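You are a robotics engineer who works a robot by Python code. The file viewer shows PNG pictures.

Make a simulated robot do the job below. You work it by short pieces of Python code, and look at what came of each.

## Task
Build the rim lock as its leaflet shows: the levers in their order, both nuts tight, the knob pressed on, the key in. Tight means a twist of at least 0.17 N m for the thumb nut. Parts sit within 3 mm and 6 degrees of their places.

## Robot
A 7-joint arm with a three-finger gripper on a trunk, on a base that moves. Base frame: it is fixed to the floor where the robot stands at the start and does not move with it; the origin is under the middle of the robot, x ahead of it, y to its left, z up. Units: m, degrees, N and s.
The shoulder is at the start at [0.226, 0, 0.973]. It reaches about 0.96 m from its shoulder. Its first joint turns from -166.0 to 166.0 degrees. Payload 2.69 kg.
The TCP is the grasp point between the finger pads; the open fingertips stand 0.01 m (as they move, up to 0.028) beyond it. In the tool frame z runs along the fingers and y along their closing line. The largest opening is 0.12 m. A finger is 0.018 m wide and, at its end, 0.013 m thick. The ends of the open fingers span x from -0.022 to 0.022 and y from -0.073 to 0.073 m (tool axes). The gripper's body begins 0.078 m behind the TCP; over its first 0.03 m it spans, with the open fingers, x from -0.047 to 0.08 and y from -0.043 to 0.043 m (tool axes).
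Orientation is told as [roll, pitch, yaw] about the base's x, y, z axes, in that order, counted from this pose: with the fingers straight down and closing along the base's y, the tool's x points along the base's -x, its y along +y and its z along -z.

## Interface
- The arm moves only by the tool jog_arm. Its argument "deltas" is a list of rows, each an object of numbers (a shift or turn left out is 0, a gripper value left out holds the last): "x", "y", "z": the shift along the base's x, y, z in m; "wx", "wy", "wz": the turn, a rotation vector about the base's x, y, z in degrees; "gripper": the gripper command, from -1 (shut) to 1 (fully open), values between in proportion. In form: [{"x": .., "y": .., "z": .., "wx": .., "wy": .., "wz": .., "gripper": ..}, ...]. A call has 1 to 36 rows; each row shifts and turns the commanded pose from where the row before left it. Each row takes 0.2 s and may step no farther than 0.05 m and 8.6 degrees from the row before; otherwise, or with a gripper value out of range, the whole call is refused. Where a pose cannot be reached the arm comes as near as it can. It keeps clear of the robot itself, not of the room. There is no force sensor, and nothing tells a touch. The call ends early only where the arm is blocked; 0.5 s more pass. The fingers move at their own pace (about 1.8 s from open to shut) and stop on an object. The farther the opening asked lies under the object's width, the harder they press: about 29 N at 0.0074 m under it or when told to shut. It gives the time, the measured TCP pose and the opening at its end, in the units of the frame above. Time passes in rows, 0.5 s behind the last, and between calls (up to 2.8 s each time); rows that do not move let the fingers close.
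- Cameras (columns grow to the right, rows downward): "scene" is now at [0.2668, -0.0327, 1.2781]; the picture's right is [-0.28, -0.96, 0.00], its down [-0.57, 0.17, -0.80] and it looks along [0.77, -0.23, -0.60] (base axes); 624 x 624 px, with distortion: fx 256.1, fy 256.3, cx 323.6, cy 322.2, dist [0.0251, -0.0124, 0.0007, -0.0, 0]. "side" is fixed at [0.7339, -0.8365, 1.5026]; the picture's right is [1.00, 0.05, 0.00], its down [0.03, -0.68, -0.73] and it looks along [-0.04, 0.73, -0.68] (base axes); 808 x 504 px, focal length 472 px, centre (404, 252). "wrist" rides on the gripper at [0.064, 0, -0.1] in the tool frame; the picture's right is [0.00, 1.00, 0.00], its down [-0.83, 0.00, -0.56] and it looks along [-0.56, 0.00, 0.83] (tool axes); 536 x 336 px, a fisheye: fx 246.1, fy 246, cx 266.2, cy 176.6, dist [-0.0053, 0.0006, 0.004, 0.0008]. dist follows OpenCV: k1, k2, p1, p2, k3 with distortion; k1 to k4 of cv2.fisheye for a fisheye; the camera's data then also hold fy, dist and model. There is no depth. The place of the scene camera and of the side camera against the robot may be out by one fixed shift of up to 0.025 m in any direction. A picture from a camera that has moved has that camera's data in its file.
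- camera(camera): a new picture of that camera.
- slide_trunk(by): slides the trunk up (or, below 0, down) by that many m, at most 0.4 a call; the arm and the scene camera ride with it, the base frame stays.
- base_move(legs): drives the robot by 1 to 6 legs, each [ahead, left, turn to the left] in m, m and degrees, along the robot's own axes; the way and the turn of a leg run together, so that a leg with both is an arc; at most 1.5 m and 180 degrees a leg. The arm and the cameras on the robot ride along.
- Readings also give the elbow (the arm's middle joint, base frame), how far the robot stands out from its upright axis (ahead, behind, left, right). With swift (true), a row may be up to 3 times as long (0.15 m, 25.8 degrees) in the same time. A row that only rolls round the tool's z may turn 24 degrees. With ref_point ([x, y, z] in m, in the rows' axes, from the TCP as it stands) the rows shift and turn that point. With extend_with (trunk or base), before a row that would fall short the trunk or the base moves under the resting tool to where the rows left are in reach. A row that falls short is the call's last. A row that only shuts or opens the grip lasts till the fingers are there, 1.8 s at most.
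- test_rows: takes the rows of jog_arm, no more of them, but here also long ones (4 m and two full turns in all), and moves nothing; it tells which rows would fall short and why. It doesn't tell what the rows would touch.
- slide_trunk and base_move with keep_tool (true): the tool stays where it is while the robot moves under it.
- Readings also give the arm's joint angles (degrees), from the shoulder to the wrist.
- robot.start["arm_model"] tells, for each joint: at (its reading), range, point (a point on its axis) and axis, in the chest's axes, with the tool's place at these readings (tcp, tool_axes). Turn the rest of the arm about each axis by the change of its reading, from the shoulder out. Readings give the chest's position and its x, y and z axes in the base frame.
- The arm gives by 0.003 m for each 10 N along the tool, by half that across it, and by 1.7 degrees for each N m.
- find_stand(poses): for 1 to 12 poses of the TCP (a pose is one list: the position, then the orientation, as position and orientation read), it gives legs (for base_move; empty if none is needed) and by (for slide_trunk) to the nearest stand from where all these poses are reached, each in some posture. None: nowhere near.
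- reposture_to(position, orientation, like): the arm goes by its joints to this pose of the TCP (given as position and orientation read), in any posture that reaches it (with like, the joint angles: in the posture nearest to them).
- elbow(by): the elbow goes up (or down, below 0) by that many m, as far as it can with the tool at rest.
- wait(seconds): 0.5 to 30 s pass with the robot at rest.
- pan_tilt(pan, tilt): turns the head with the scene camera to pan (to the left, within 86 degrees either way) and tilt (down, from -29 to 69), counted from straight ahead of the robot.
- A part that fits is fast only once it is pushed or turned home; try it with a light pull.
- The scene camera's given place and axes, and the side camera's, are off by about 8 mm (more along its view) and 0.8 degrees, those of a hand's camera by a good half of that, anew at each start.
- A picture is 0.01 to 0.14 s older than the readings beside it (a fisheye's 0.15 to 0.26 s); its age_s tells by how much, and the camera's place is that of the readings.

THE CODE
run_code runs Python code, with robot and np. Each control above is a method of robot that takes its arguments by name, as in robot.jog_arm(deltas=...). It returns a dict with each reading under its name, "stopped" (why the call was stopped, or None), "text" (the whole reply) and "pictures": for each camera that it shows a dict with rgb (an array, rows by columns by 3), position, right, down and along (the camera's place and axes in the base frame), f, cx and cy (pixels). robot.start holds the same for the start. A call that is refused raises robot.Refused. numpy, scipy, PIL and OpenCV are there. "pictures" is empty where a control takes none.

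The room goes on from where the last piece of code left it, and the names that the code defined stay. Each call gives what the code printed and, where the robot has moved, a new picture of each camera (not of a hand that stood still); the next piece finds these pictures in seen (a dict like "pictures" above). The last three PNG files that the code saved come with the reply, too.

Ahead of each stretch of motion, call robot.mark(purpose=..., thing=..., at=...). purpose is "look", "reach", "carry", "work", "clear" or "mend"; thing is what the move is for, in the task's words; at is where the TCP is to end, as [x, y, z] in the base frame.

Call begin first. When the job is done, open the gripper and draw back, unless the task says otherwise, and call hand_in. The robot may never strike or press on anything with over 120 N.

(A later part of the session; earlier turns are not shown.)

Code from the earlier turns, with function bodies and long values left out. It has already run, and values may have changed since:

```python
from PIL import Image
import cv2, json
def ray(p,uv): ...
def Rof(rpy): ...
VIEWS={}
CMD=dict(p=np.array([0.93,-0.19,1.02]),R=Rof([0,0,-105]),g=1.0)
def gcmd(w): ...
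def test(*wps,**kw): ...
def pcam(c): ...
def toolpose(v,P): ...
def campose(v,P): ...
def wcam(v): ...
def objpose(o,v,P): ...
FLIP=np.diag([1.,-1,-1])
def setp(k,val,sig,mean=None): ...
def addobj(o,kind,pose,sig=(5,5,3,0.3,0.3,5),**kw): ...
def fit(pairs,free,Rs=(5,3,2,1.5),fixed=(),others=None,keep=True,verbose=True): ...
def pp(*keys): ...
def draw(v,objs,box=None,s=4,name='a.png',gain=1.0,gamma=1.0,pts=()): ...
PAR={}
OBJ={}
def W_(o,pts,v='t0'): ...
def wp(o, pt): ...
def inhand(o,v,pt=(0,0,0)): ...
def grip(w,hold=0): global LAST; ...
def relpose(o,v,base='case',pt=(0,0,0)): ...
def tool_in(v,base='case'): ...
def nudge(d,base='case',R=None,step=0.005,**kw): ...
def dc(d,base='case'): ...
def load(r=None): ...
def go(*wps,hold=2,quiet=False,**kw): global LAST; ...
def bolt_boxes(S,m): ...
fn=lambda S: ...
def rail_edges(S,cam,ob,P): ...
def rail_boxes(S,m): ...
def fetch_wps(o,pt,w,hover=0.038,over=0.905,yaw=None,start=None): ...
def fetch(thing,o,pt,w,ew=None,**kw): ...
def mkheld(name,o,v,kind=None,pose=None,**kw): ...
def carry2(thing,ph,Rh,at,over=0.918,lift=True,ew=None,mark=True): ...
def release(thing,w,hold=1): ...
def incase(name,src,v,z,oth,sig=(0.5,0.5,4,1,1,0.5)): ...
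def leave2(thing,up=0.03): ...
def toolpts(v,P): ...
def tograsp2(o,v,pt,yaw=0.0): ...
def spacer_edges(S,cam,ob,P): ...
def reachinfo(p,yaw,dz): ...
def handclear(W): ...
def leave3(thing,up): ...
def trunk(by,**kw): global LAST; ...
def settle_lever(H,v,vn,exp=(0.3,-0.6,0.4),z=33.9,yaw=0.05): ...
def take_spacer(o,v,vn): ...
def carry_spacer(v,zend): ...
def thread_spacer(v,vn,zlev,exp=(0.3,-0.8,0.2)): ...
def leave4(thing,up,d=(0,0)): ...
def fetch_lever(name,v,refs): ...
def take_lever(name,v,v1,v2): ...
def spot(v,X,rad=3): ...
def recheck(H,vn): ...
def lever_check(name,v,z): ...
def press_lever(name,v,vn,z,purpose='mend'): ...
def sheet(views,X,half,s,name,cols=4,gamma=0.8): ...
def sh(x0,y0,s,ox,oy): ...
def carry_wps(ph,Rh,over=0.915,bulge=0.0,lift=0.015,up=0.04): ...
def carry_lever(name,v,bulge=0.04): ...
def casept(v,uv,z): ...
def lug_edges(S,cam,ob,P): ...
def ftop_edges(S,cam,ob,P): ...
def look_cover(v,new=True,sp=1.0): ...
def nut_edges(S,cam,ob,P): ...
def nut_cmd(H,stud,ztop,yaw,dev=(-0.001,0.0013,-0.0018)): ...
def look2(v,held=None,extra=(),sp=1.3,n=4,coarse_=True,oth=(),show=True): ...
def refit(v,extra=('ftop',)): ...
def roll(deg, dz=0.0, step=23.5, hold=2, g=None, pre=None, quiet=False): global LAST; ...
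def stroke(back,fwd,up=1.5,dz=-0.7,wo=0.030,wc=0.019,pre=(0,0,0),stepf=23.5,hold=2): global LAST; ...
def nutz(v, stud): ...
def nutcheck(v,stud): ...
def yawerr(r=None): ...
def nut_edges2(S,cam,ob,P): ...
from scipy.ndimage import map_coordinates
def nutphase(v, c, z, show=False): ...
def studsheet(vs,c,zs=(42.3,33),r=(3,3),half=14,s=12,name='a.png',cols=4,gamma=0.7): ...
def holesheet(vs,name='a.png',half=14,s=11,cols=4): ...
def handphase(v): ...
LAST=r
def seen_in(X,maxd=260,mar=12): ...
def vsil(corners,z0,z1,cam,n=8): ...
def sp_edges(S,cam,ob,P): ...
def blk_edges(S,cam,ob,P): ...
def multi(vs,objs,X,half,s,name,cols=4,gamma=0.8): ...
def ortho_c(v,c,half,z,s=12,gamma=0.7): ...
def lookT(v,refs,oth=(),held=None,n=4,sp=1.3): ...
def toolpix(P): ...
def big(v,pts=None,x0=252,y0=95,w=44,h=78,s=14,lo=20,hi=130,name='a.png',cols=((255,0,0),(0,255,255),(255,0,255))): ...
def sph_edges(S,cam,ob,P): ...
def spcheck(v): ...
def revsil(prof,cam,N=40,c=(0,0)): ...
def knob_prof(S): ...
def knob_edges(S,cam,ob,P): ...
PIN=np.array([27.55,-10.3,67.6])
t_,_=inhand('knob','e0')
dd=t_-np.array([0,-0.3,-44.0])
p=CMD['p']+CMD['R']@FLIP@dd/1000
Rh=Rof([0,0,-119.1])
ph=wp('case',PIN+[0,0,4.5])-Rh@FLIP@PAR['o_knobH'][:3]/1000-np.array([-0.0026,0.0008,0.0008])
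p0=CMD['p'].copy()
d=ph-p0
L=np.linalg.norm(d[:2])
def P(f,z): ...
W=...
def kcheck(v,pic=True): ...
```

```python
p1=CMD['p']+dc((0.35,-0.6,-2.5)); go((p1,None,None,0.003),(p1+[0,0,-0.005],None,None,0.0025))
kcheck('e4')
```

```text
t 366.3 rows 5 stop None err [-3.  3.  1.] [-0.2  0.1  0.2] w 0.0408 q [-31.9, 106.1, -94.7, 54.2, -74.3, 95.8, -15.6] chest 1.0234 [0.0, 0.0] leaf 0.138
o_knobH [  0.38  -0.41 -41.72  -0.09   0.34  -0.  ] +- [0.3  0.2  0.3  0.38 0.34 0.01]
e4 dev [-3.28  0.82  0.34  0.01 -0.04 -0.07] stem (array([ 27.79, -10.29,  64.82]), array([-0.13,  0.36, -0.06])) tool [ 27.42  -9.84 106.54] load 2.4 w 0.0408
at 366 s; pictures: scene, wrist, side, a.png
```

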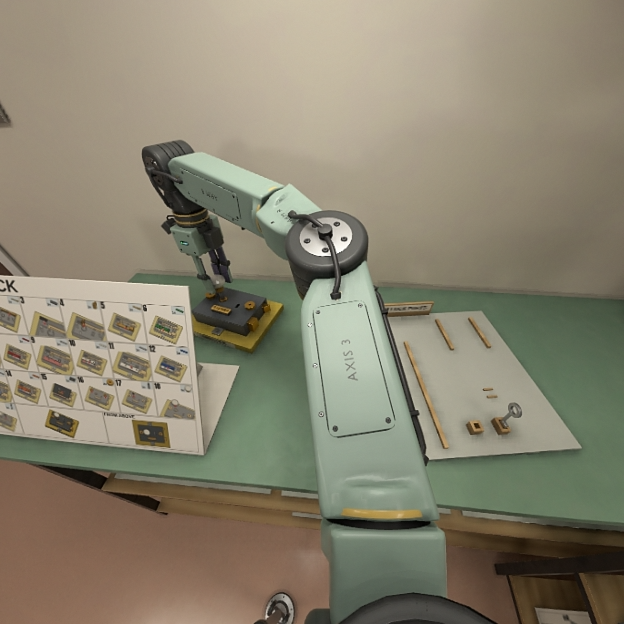

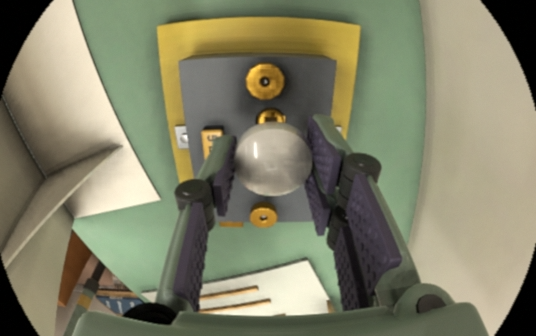

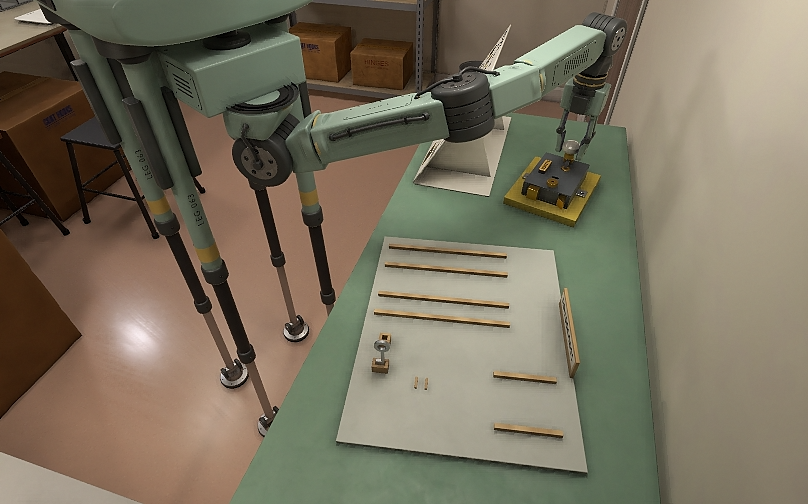

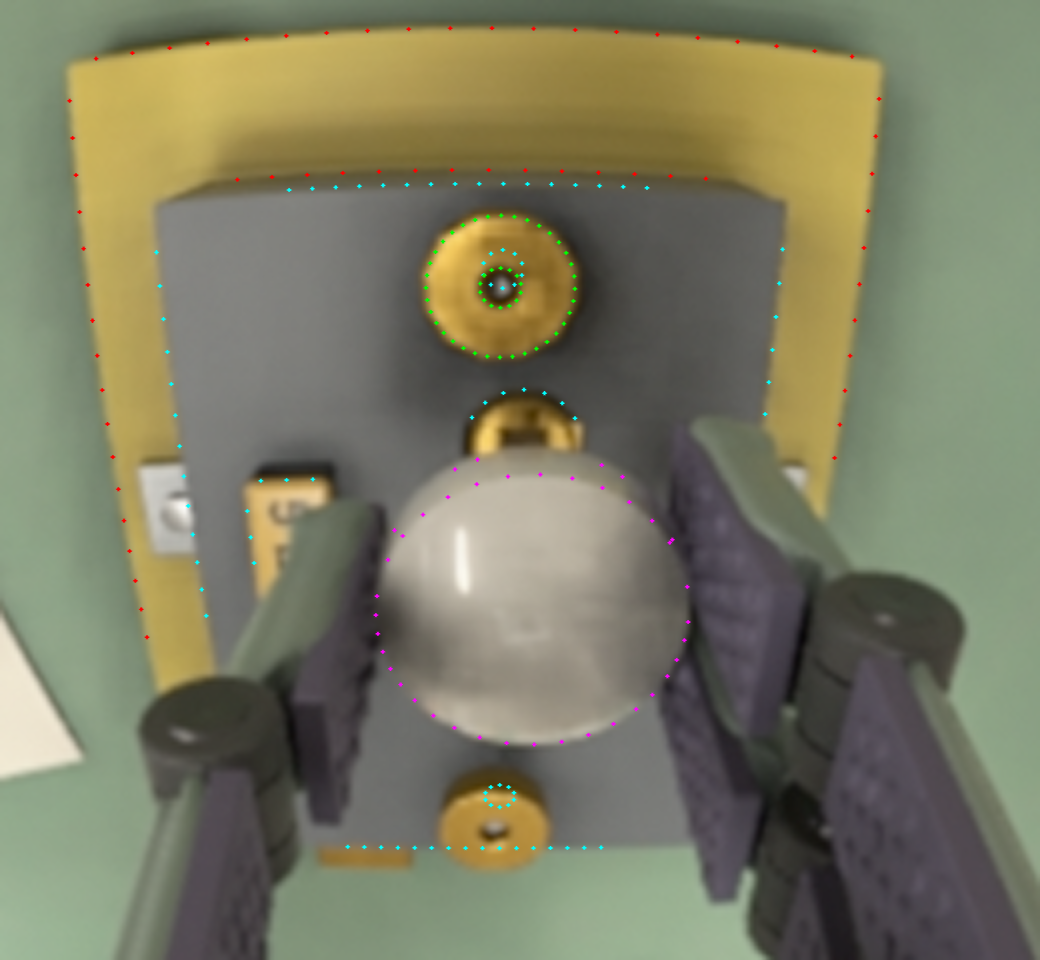

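```python
robot.mark(purpose='work',thing='knob',at=[float(v) for v in CMD['p']-[0,0,0.009]])
nudge((-0.5,-0.25,-9.5),step=0.003)
kcheck('e5')
```

```text
t 367.6 rows 6 stop None err [-4.4  2.3  3.6] [-0.2  0.   0.2] w 0.0408 q [-31.4, 105.6, -94.9, 55.3, -74.5, 95.0, -15.0] chest 1.0234 [-0.0002, 0.0] leaf 0.137
o_knobH [  0.33  -0.41 -41.83  -0.05   0.31  -0.  ] +- [0.31 0.21 0.3  0.39 0.35 0.01]
e5 dev [-4.35  1.39  2.68  0.02 -0.12 -0.02] stem (array([27.25, -9.37, 57.55]), array([-0.16,  0.28, -0.01])) tool [26.89 -8.87 99.38] load 7.1 w 0.0408
at 368 s; pictures: scene, wrist, side, a.png
```

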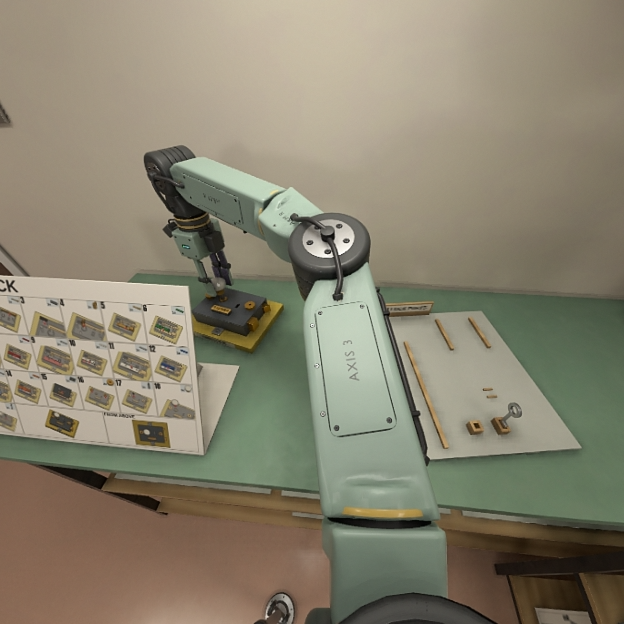

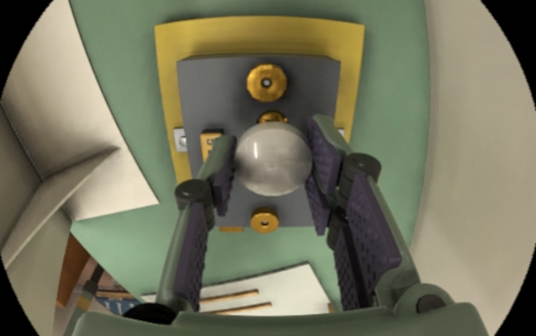

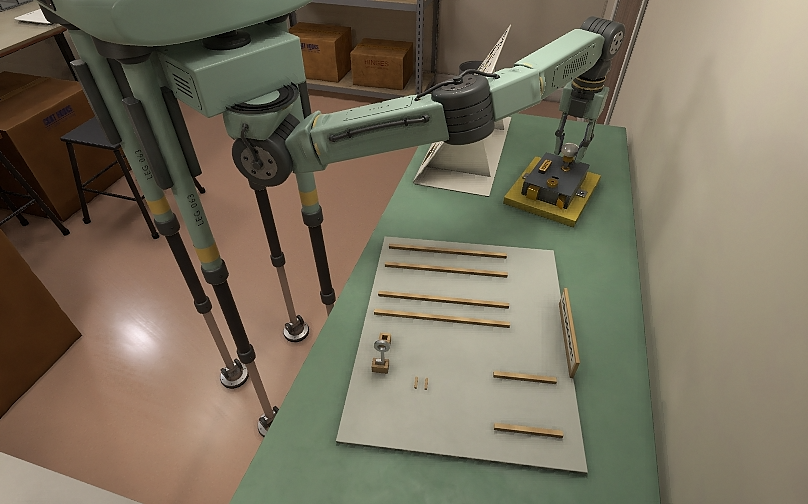

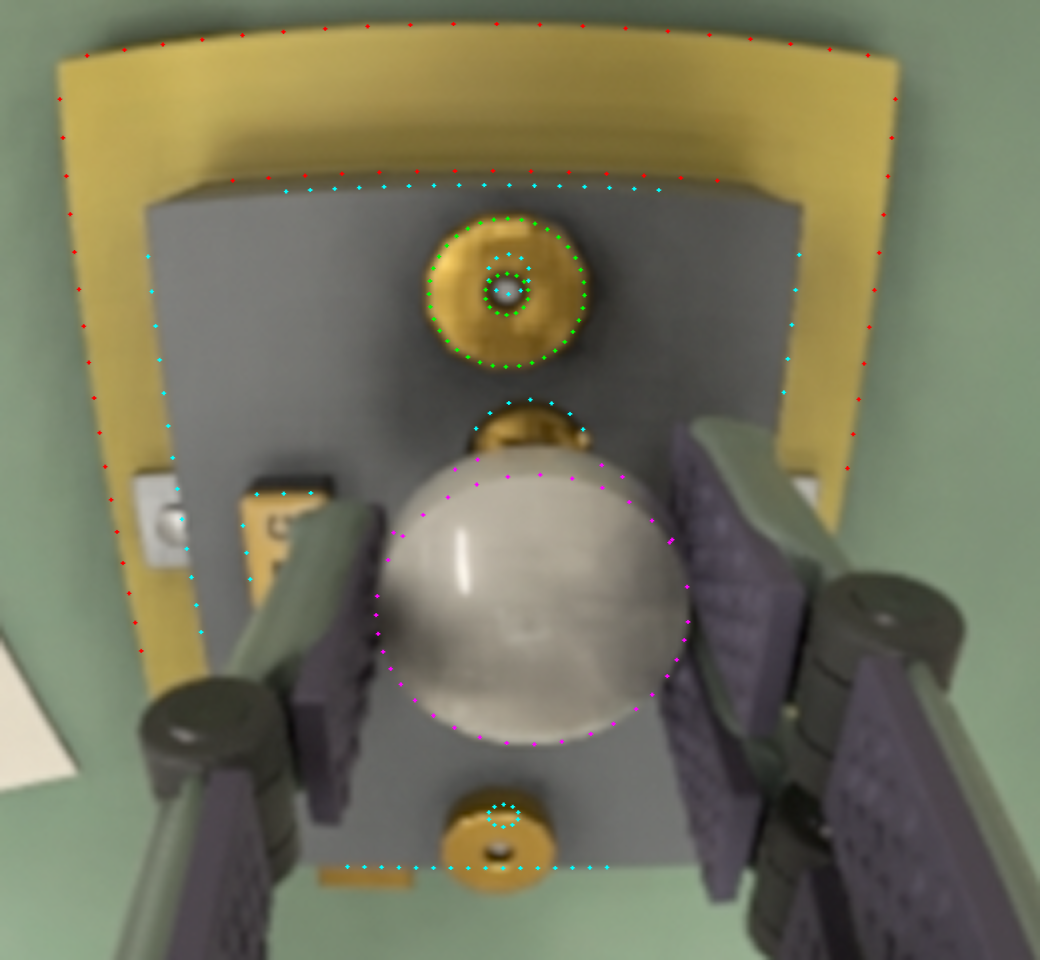

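```python
zfree=CMD['p'][2]+0.0022
nudge((-0.1,-1.0,-7.5),step=0.0025)
kcheck('e6')
```

```text
t 368.9 rows 6 stop None err [-4.3  1.7  9. ] [-0.  -0.2  0.2] w 0.0408 q [-31.3, 105.4, -94.9, 55.3, -74.7, 94.7, -15.1] chest 1.0248 [-0.0015, -0.0001] leaf 0.138
o_knobH [  0.44  -0.35 -41.42  -0.03   0.7   -0.  ] +- [0.3  0.21 0.29 0.39 0.35 0.01]
e6 dev [-4.37  1.96  9.11  0.07 -0.34 -0.07] stem (array([ 27.87, -10.13,  56.89]), array([-0.32,  0.52, -0.07])) tool [27.29 -9.58 98.31] load 37.7 w 0.0408
at 369 s; pictures: scene, wrist, side, a.png
```

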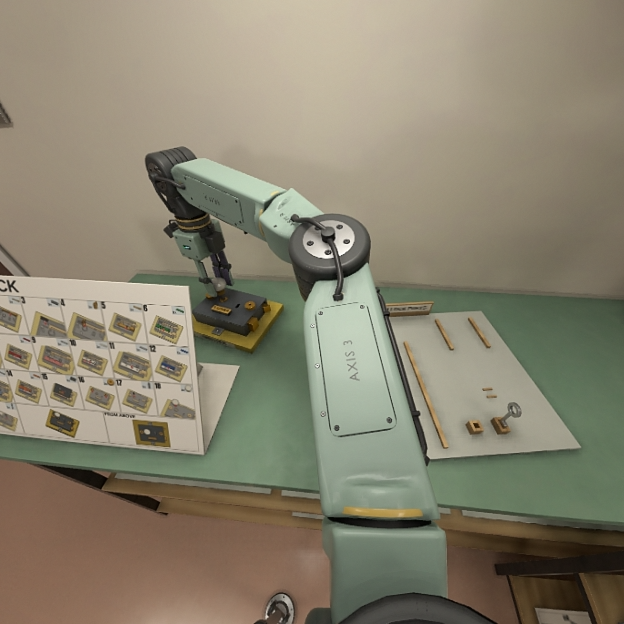

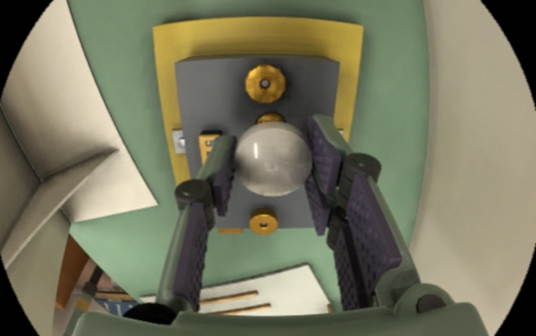

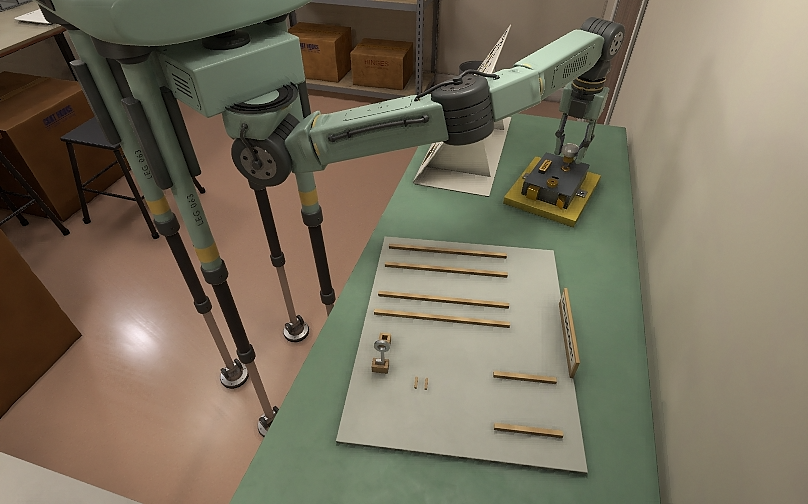

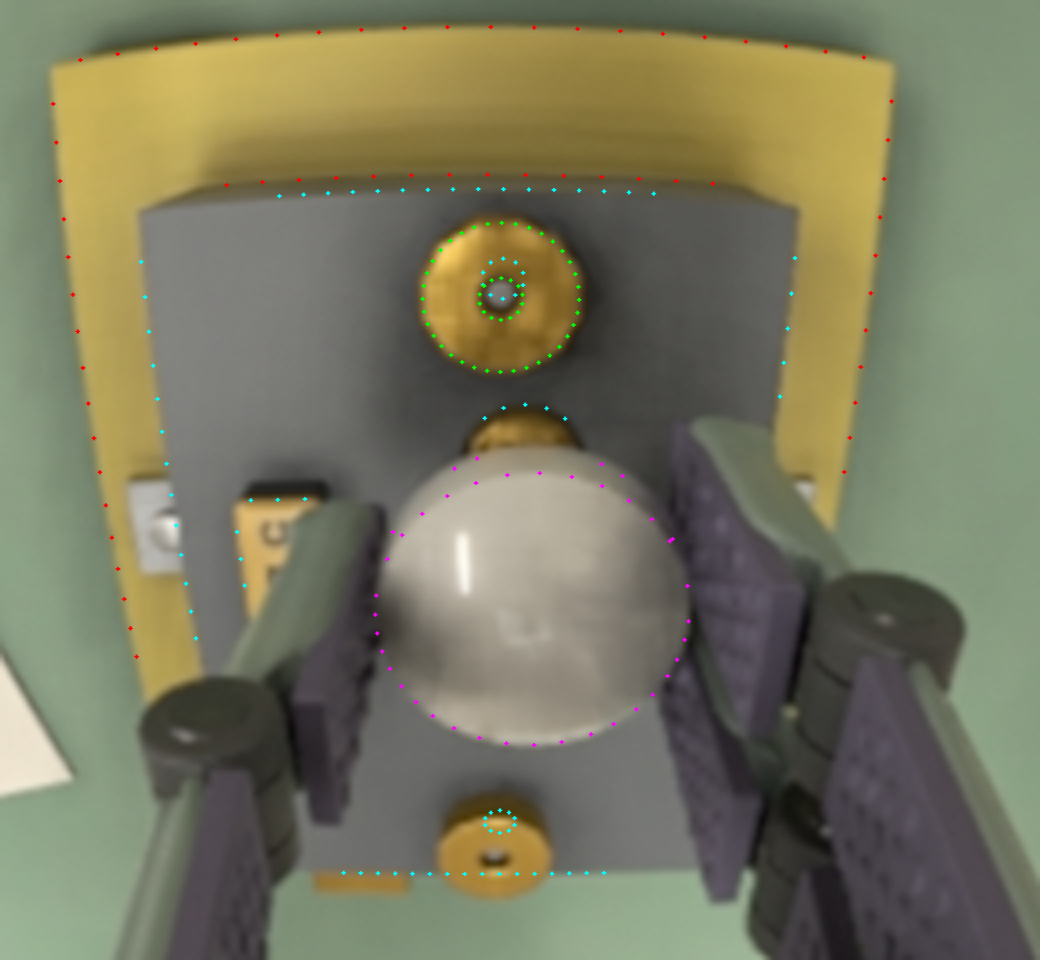

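```python
nudge((0,0,-4.8),step=0.0025)
kcheck('e7',pic=False)
def kdiff(v1,v2):
    # shift of the knob's outline in the picture, between two views (pixels: front edge, rear edge)
    out=[]
    for v in (v1,v2):
        g=VIEWS[v]['rgb'].astype(float)[:,266:280].mean(1); b=g[:,2]
        def edge(r0,r1,sg):
            d=sg*np.gradient(b)[r0:r1]; d=np.clip(d-0.3*d.max(),0,None); return (d*np.arange(r0,r1)).sum()/d.sum()
        out.append((edge(117,126,1),edge(191,200,-1)))
    return np.round(out,2).tolist()
print(kdiff('e3','e4'),kdiff('e5','e6'),kdiff('e6','e7'))
```

```text
t 369.8 rows 4 stop None err [-4.2  1.8 13.7] [ 0.2 -0.2  0.2] w 0.0408 q [-31.3, 105.3, -94.9, 55.3, -74.8, 94.5, -15.1] chest 1.0249 [-0.0021, -0.0002] leaf 0.137
o_knobH [  0.48  -0.35 -41.32  -0.03   0.81  -0.  ] +- [0.3  0.2  0.29 0.39 0.35 0.01]
e7 dev [-3.99  1.98 13.94  0.19 -0.3  -0.  ] stem (array([ 28.17, -10.39,  57.02]), array([-0.23,  0.55,  0.  ])) tool [27.5  -9.9  98.34] load 51.9 w 0.0408
[[121.56, 195.54], [121.53, 195.51]] [[121.29, 195.49], [121.47, 195.63]] [[121.47, 195.63], [120.98, 195.8]]
at 370 s; pictures: scene, wrist, side
```

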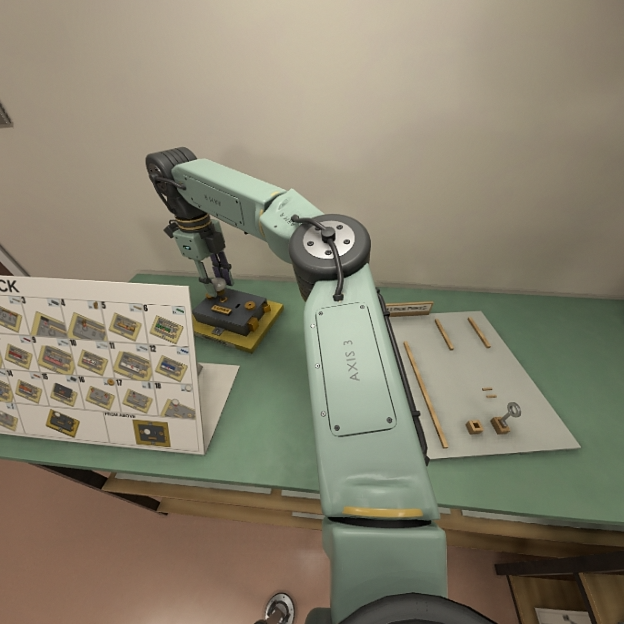

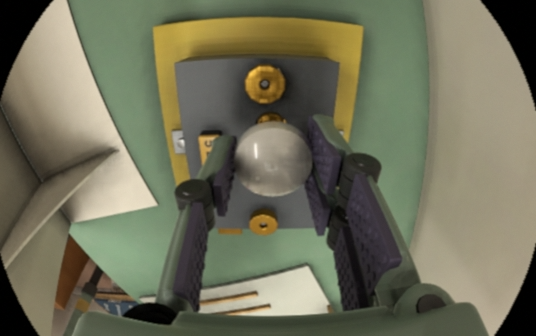

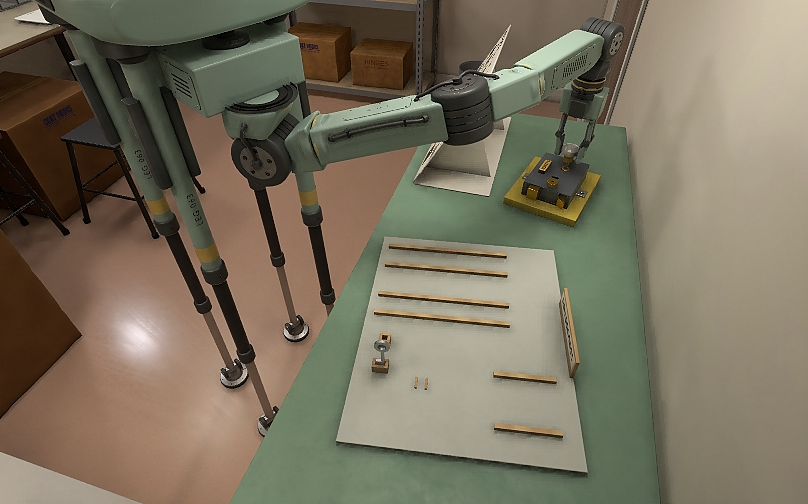

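```python
nudge((-0.3,-0.2,13.3+2.6),step=0.005)
kcheck('e8'); print(kdiff('e7','e8'))
```

```text
t 371.1 rows 6 stop None err [-5.1  1.8  1.3] [-0.2  0.1  0.1] w 0.0408 q [-31.5, 105.6, -94.8, 54.9, -74.5, 95.2, -15.3] chest 1.0235 [0.0001, 0.0] leaf 0.137
o_knobH [  0.41  -0.4  -41.45  -0.08   0.65  -0.  ] +- [0.3  0.2  0.28 0.38 0.34 0.01]
e8 dev [-4.47  1.68 -0.05  0.05 -0.05 -0.04] stem (array([ 27.11, -10.25,  58.8 ]), array([-0.12,  0.63, -0.03])) tool [ 26.7   -9.83 100.25] load -0.0 w 0.0408
[[120.98, 195.8], [121.25, 195.67]]
at 371 s; pictures: scene, wrist, side, a.png
```

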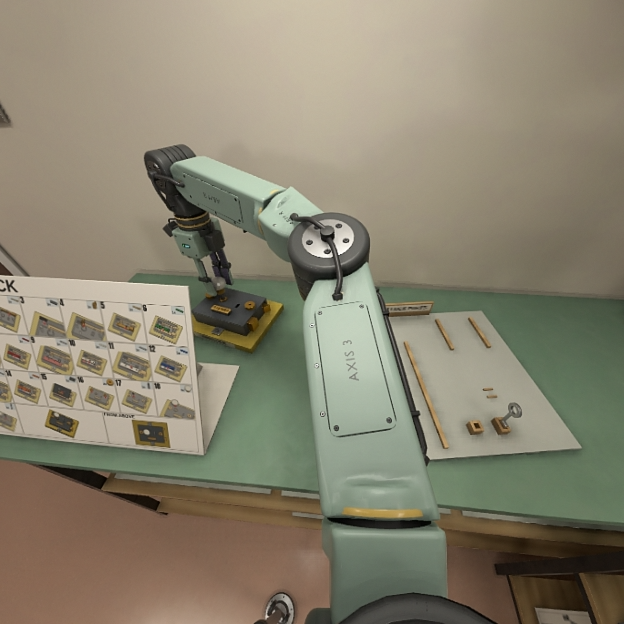

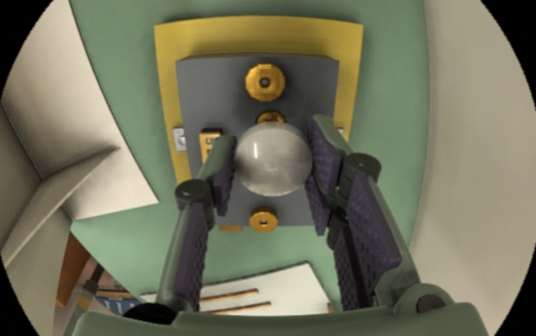

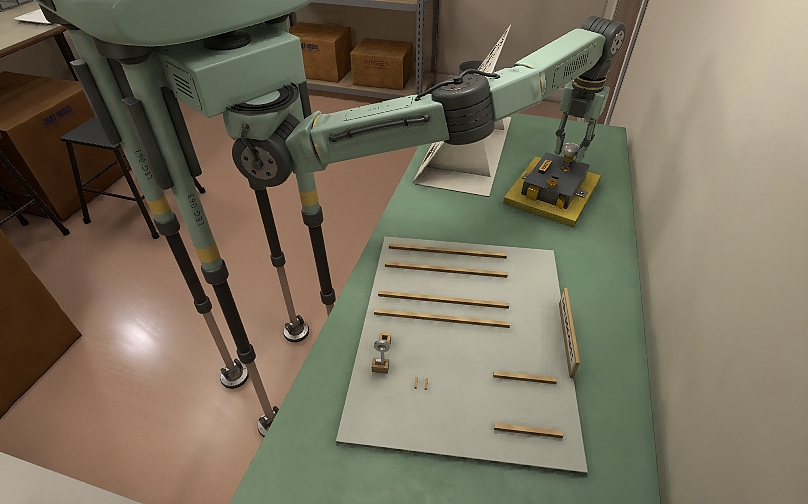

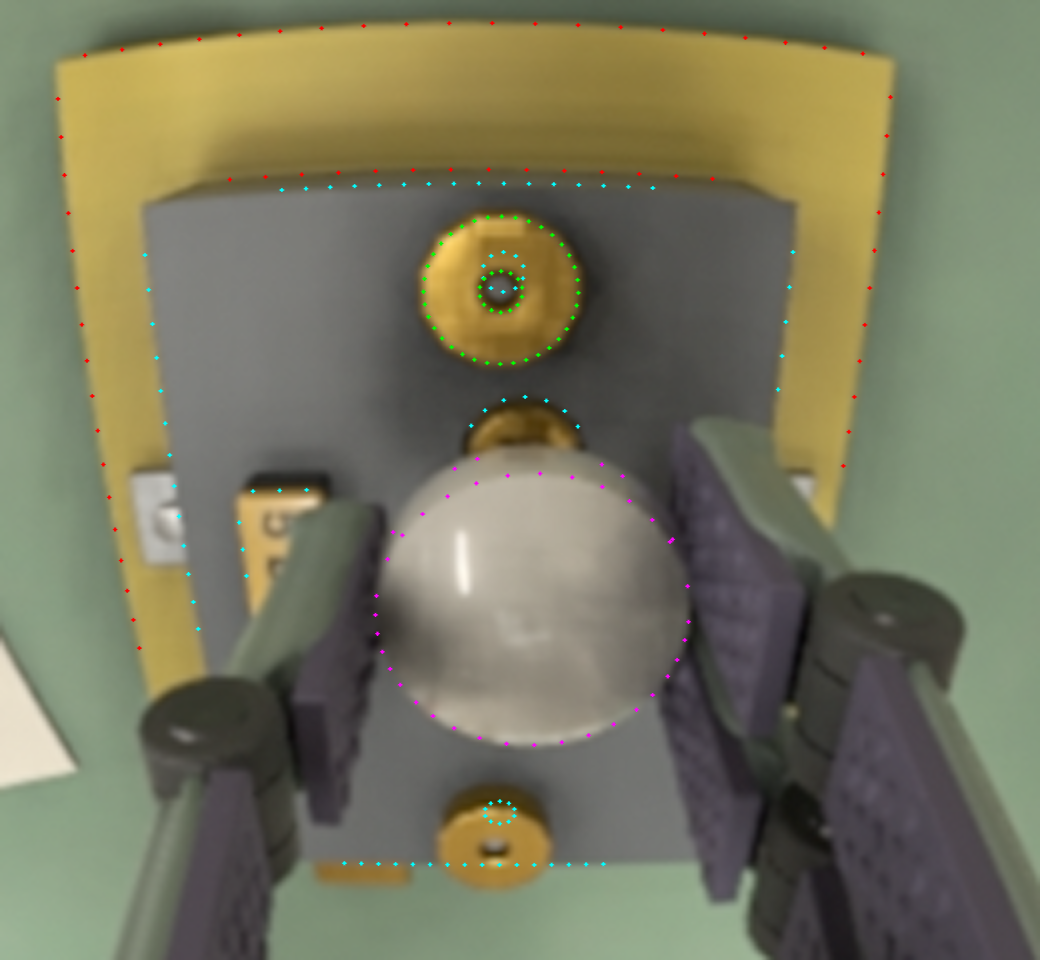

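```python
nudge((0.1,-0.2,-3.6),step=0.002)
kcheck('e9',pic=False); print(kdiff('e8','e9'))
for v in ('e4','e5','e6','e7','e8','e9'): print(v,(VIEWS[v]['cmd'][0][2]*1000).round(1),tool_in(v)[0],np.array(VIEWS[v]['read']['position'])[2],VIEWS[v]['read']['chest axes'][2][:2],VIEWS[v]['read']['joint angles'])
```

```text
t 372.0 rows 4 stop None err [-3.1  1.9  0.7] [-0.2  0.1  0.1] w 0.0408 q [-31.6, 105.4, -94.9, 54.7, -74.6, 95.1, -15.4] chest 1.0236 [-0.0003, 0.0] leaf 0.136
o_knobH [  0.4   -0.37 -41.46  -0.04   0.63  -0.  ] +- [0.3  0.2  0.28 0.39 0.34 0.01]
e9 dev [-3.74  1.7   2.    0.02  0.02 -0.02] stem (array([ 27.54, -11.01,  57.24]), array([-0.04,  0.67, -0.01])) tool [ 27.17 -10.65  98.7 ] load 9.4 w 0.0408
[[121.25, 195.67], [121.42, 195.65]]
e4 929.4 [ 27.42  -9.84 106.54] 0.9304 [0.0, 0.0] [-31.9, 106.1, -94.7, 54.2, -74.3, 95.8, -15.6]
e5 919.9 [26.89 -8.87 99.38] 0.9235 [-0.0002, 0.0] [-31.4, 105.6, -94.9, 55.3, -74.5, 95.0, -15.0]
e6 912.4 [27.29 -9.58 98.31] 0.9214 [-0.0015, -0.0001] [-31.3, 105.4, -94.9, 55.3, -74.7, 94.7, -15.1]
e7 907.6 [27.5  -9.9  98.34] 0.9213 [-0.0021, -0.0002] [-31.3, 105.3, -94.9, 55.3, -74.8, 94.5, -15.1]
e8 923.5 [ 26.7   -9.83 100.25] 0.9248 [0.0001, 0.0] [-31.5, 105.6, -94.8, 54.9, -74.5, 95.2, -15.3]
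e9 919.9 [ 27.17 -10.65  98.7 ] 0.9206 [-0.0003, 0.0] [-31.6, 105.4, -94.9, 54.7, -74.6, 95.1, -15.4]
at 372 s; pictures: scene, wrist, side
```

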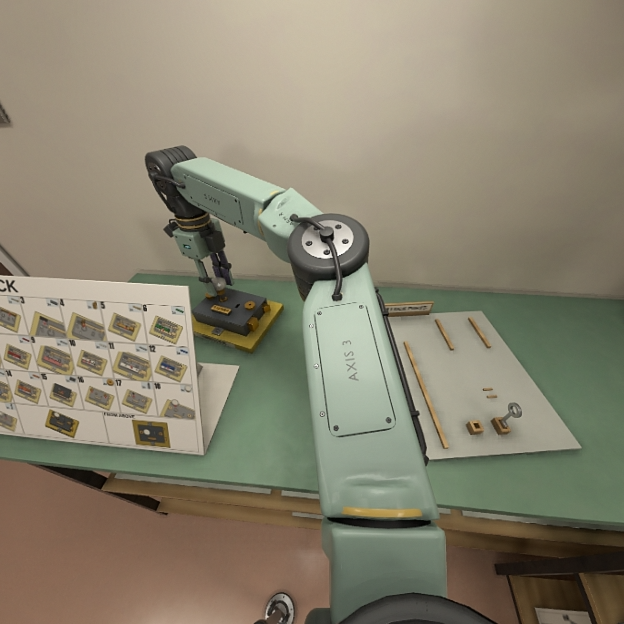

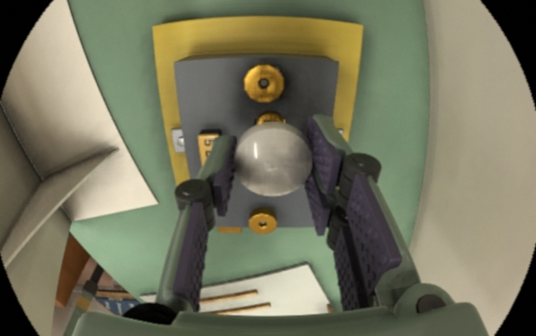

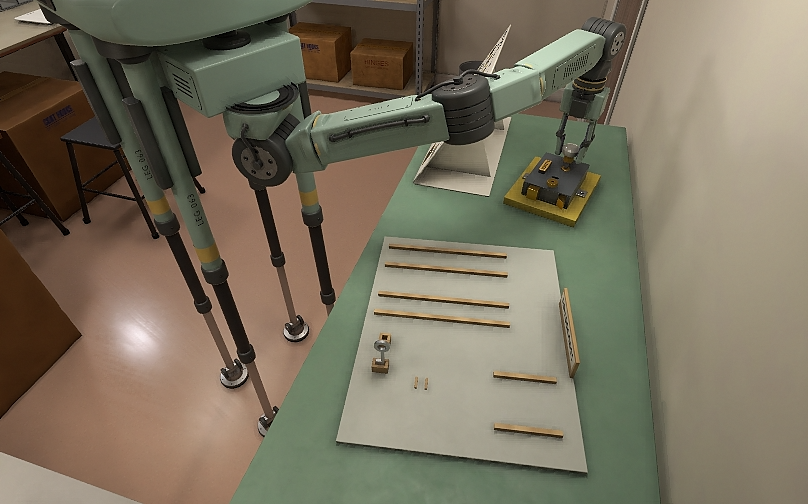

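```python
from scipy.optimize import least_squares
def depthpts(v,uv):
    p=wcam(v); d=ray(p,uv); o=p['position']*1000; tb,Rb=objpose('case',v,PAR); oc=Rb.T@(o-tb); dcs=d@Rb
    best=np.full(len(uv),np.inf); kind=np.zeros(len(uv),int)
    def plane(z,f,k):
        t=(z-oc[2])/dcs[:,2]; X=oc+dcs*t[:,None]; ok=(t>0)&f(X[:,0],X[:,1])&(t<best); best[ok]=t[ok]; kind[ok]=k
    plane(-23.3,lambda a,y:(np.abs(a)<450)&(np.abs(y)<330),1); plane(-4,lambda a,y:(np.abs(a)<107.5)&(np.abs(y)<87.5),2); plane(33,lambda a,y:(np.abs(a)<76.5)&(np.abs(y)<57),3)
    plane(43.5,lambda a,y:(np.abs(a)<26.5)&(y>22.5)&(y<41.5),4); plane(45.4,lambda a,y:(np.hypot(a-60,y+6)<14)|(np.hypot(a+58.1,y+6)<14),5)
    return oc+dcs*np.where(np.isfinite(best),best,0)[:,None],kind
def feat(v):
    im=VIEWS[v]['rgb'].astype(np.float32); g=cv2.GaussianBlur(im,(0,0),0.8); return g-cv2.GaussianBlur(im,(0,0),3.0)
v0='e9'; F0=feat(v0); G=np.hypot(cv2.Sobel(F0,cv2.CV_32F,1,0),cv2.Sobel(F0,cv2.CV_32F,0,1)).max(2)/8
mask=np.ones((336,536),np.uint8); cv2.fillPoly(mask,[np.array([(225,120),(262,108),(305,108),(335,108),(360,145),(392,160),(440,290),(490,336),(60,336),(140,290),(168,180),(205,140)])],0)
cv2.fillPoly(mask,[np.array([(228,205),(305,205),(318,285),(205,285)])],1)
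yy,xx=np.mgrid[:336,:536]; mask[np.hypot(xx-266,yy-176)>262]=0; mask[:8]=0; mask[:,:30]=0; mask[:,500:]=0
sel=(G>2.5)&(mask>0); uv0=np.c_[xx[sel],yy[sel]].astype(float); X0,kd=depthpts(v0,uv0); ok=kd>0; uv0=uv0[ok]; X0=X0[ok]; kd=kd[ok]; print(np.bincount(kd))
I0=np.stack([F0[...,c][uv0[:,1].astype(int),uv0[:,0].astype(int)] for c in range(3)],1); Xw=W_('case',X0,v0)
def dense(v):
    F=feat(v); sv=PAR['v_'+v].copy()
    def f(x):
        PAR['v_'+v][:]=x[:6]; cp,cR=campose(v,PAR); uv=pcam((Xw-cp)@cR)
        return (np.stack([map_coordinates(F[...,c],[uv[:,1],uv[:,0]],order=1) for c in range(3)],1)*x[6]-I0).ravel()
    r=least_squares(f,np.r_[sv,1],loss='cauchy',f_scale=1.5,x_scale=[1,1,1,.3,.3,.3,.1],diff_step=None,jac=lambda x:np.stack([(f(x+e*h)-f(x-e*h))/(2*h) for e,h in zip(np.eye(7),[.1,.1,.1,.03,.03,.03,.01])],1),max_nfev=30)
    PAR['v_'+v][:]=r.x[:6]; out=tool_in(v); PAR['v_'+v][:]=sv; return out,np.median(np.abs(r.fun)).round(2)
for v in ('e5','e6','e7','e8','e9'): print(v,dense(v))
```

```text
[   0 8765 4327 2287  140 1910]
e5 ((array([27.02, -8.93, 99.41]), array([-0.09,  0.06, -0.  ])), np.float64(0.83))
e6 ((array([27.33, -9.56, 98.45]), array([-0.35, -0.15, -0.02])), np.float64(0.83))
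e7 ((array([27.3 , -9.79, 98.32]), array([-0.26, -0.38,  0.02])), np.float64(0.81))
e8 ((array([ 26.86,  -9.94, 100.25]), array([0.01, 0.09, 0.  ])), np.float64(0.79))
e9 ((array([ 27.17, -10.65,  98.7 ]), array([ 0.  ,  0.04, -0.01])), np.float64(0.0))
at 372 s; pictures: none, as the robot has not moved
```

```python
p=wcam('e9'); tp,tR=toolpose('e9',PAR); M=(tR@FLIP).T
o=M@(p['position']*1000-tp)
for row,col in ((121.4,272),(121.6,267),(119,272),(118,272)):
    d=M@ray(p,np.array([[col,row]],float))[0]; t=(4.3-o[0])/d[0]; print(row,(o+d*t).round(1),'below stem',(-42.3-(o+d*t)[2]).round(1))
big('e3',None,x0=255,y0=102,w=36,h=26,s=16,lo=10,hi=170)
```

```text
121.4 [  4.3  -1.4 -61.8] below stem 19.5
121.6 [  4.3   2.  -61.3] below stem 19.0
119 [  4.3  -1.6 -66.5] below stem 24.2
118 [  4.3  -1.6 -68.6] below stem 26.3
at 372 s; pictures: a.png
```

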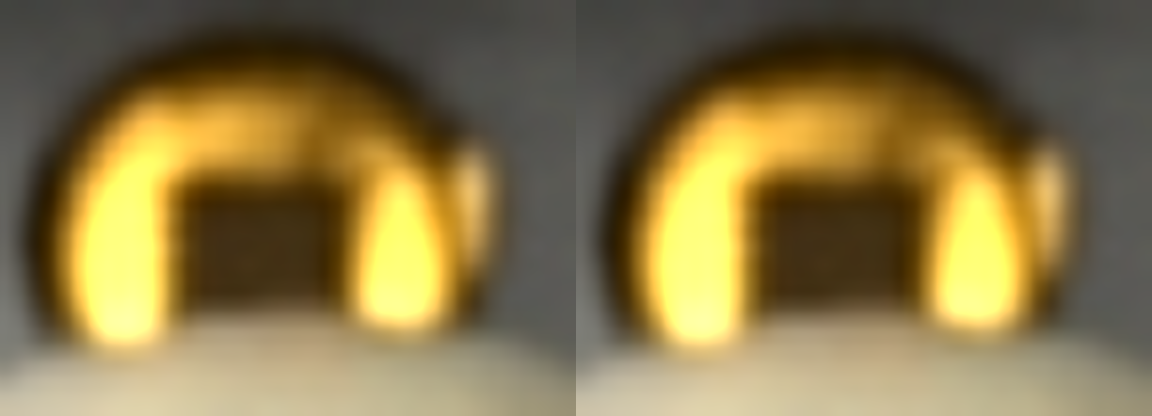

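```python
robot.mark(purpose='work',thing='knob',at=[float(v) for v in CMD['p']+[0,0,0.026]])
PSEAT=CMD['p'].copy()
nudge((0,0,26.2),step=0.007)
kcheck('e10',pic=False); print(kdiff('e9','e10'))
big('e10',None,x0=255,y0=96,w=36,h=32,s=16,lo=10,hi=170)
sd=robot.camera(camera='side')['pictures']['side']['rgb']; sc=robot.camera(camera='scene')['pictures']['scene']['rgb']
A=cv2.resize(sc[262:312,192:242],None,fx=10,fy=10,interpolation=cv2.INTER_CUBIC); B=cv2.resize(sd[128:178,545:595],None,fx=10,fy=10,interpolation=cv2.INTER_CUBIC)
Image.fromarray((255*(np.hstack([A,B])/255.)**0.7).astype(np.uint8)).save('b.png')
```

```text
t 373.3 rows 6 stop None err [-3.6  2.5 -0.6] [-0.2  0.1  0.1] w 0.0408 q [-32.6, 107.1, -94.2, 52.3, -73.9, 97.3, -16.4] chest 1.0235 [0.0001, 0.0] leaf 0.14
o_knobH [  0.41  -0.41 -41.47  -0.09   0.6    0.  ] +- [0.3  0.2  0.28 0.39 0.35 0.01]
e10 dev [-3.8   2.06  0.22  0.02 -0.02 -0.02] stem (array([ 27.84, -10.86,  81.65]), array([-0.12,  0.63, -0.02])) tool [ 27.45 -10.43 123.12] load -0.0 w 0.0408
[[121.42, 195.65], [121.32, 195.65]]
at 373 s; pictures: scene, wrist, side, a.png, b.png
```

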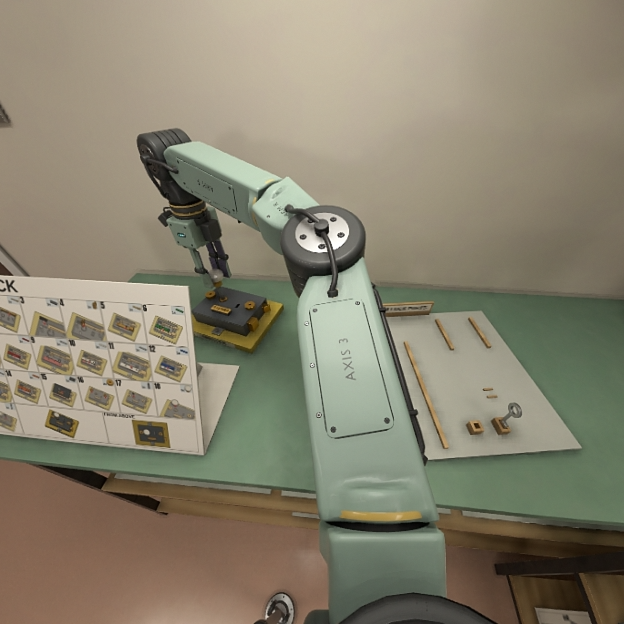

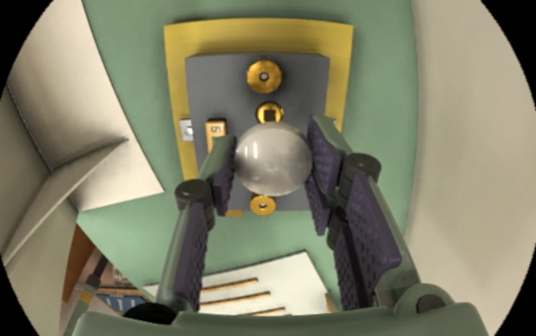

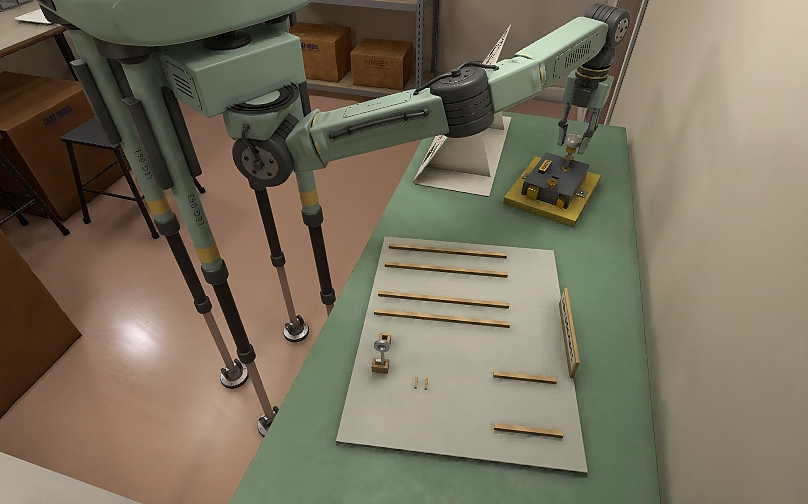

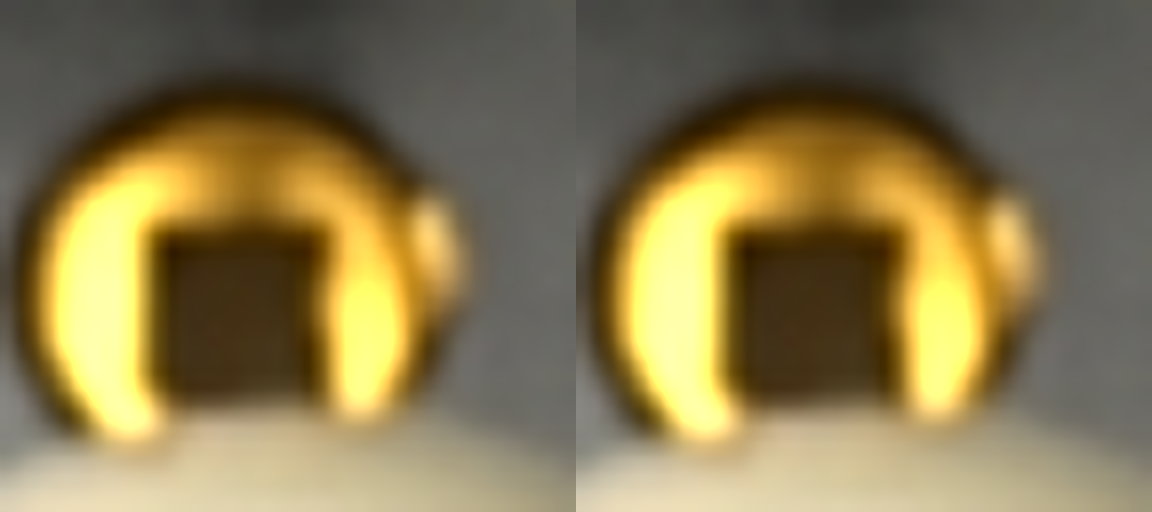

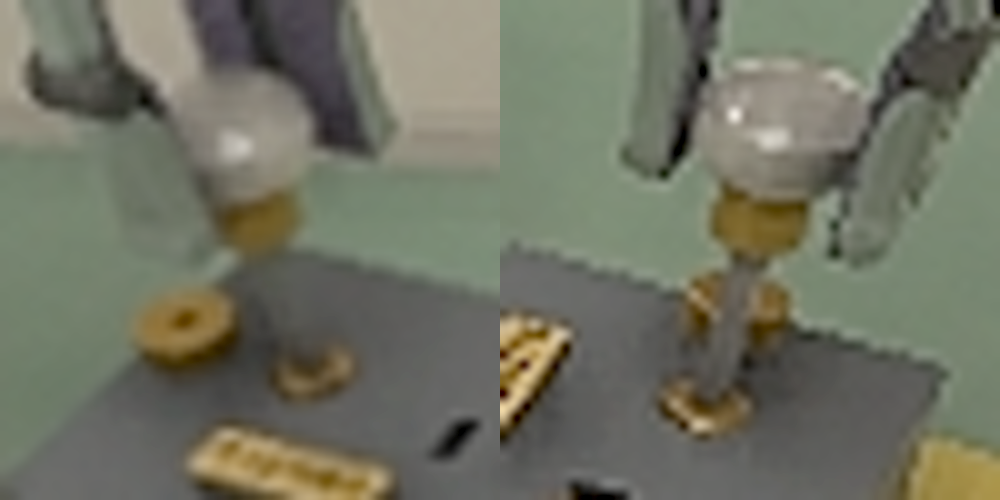

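```python
robot.mark(purpose='work',thing='knob',at=[float(v) for v in PSEAT])
pt=PSEAT+dc((-0.4,0.1,-0.4))
go((pt+[0,0,0.005],None,None,0.007),(pt,None,None,0.0025))
kcheck('e11',pic=False)
```

```text
t 375.0 rows 8 stop None err [-4.2  1.6  3.1] [-0.1  0.   0.1] w 0.0408 q [-31.3, 105.4, -94.8, 55.2, -74.7, 95.0, -15.2] chest 1.0237 [-0.0004, 0.0] leaf 0.137
o_knobH [  0.31  -0.41 -41.66  -0.07   0.46  -0.  ] +- [0.31 0.21 0.3  0.39 0.34 0.01]
e11 dev [-4.25  0.92  2.25  0.12 -0.1  -0.07] stem (array([ 26.22, -10.93,  56.89]), array([-0.11,  0.36, -0.06])) tool [ 25.84 -10.49  98.55] load 11.8 w 0.0408
at 375 s; pictures: scene, wrist, side
```

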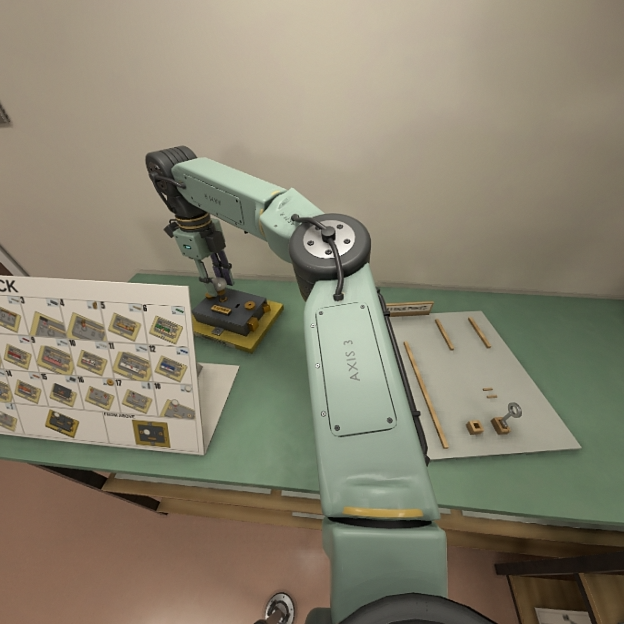

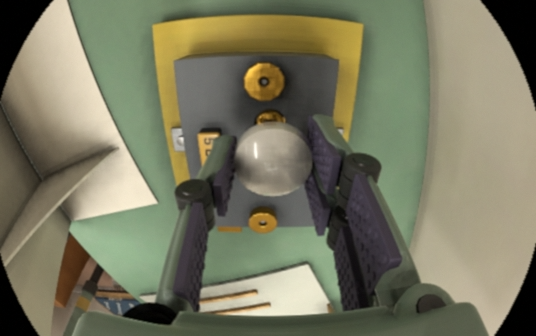

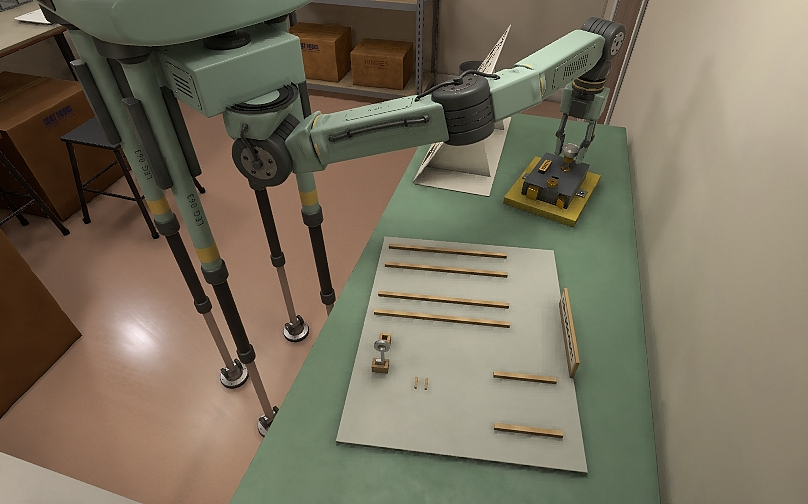

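```python
release('knob',0.054,hold=2)
addobj('knobC','knob',(26.5,-10.8,56.6,0,0,0),(1.5,1.5,0.3,1.5,1.5,0.01),on='case',fm=0.5,thr=3,base=False)
look2('e12',None,('nutF',),oth=('knobC',))
fit([('knobC','e12')],['o_knobC'],Rs=(4,3,2,1.2),others={'e12':[]},keep=False); pp('o_knobC'); print(relpose('knobC','e12',pt=(0,0,28)),tool_in('e12'),load())
draw('e12',['coverC','knobC'],box=(180,60,360,240),s=5,name='a.png',gamma=0.8)
```

```text
t 376.2 grip 0.0542 None err [-4.2  1.8  0.7]
[('case', 61, 0.12), ('coverC', 69, 0.2), ('nutF', 50, 0.26)]
v_e12 [-4.19  1.    0.31  0.09 -0.1  -0.  ] +- [0.17 0.16 0.2  0.11 0.11 0.1 ]
knobC@e12 n40 med0.07 in0.88
o_knobC [ 25.74 -10.9   56.72  -0.14   0.44  -0.  ] +- [0.33 0.28 0.25 0.56 0.42 0.01]
(array([ 25.96, -10.84,  84.72]), array([-0.14,  0.44, -0.  ])) (array([ 25.93, -10.5 ,  96.61]), array([-0.06, -0.08,  0.  ])) 2.4
at 376 s; pictures: scene, wrist, side, a.png
```

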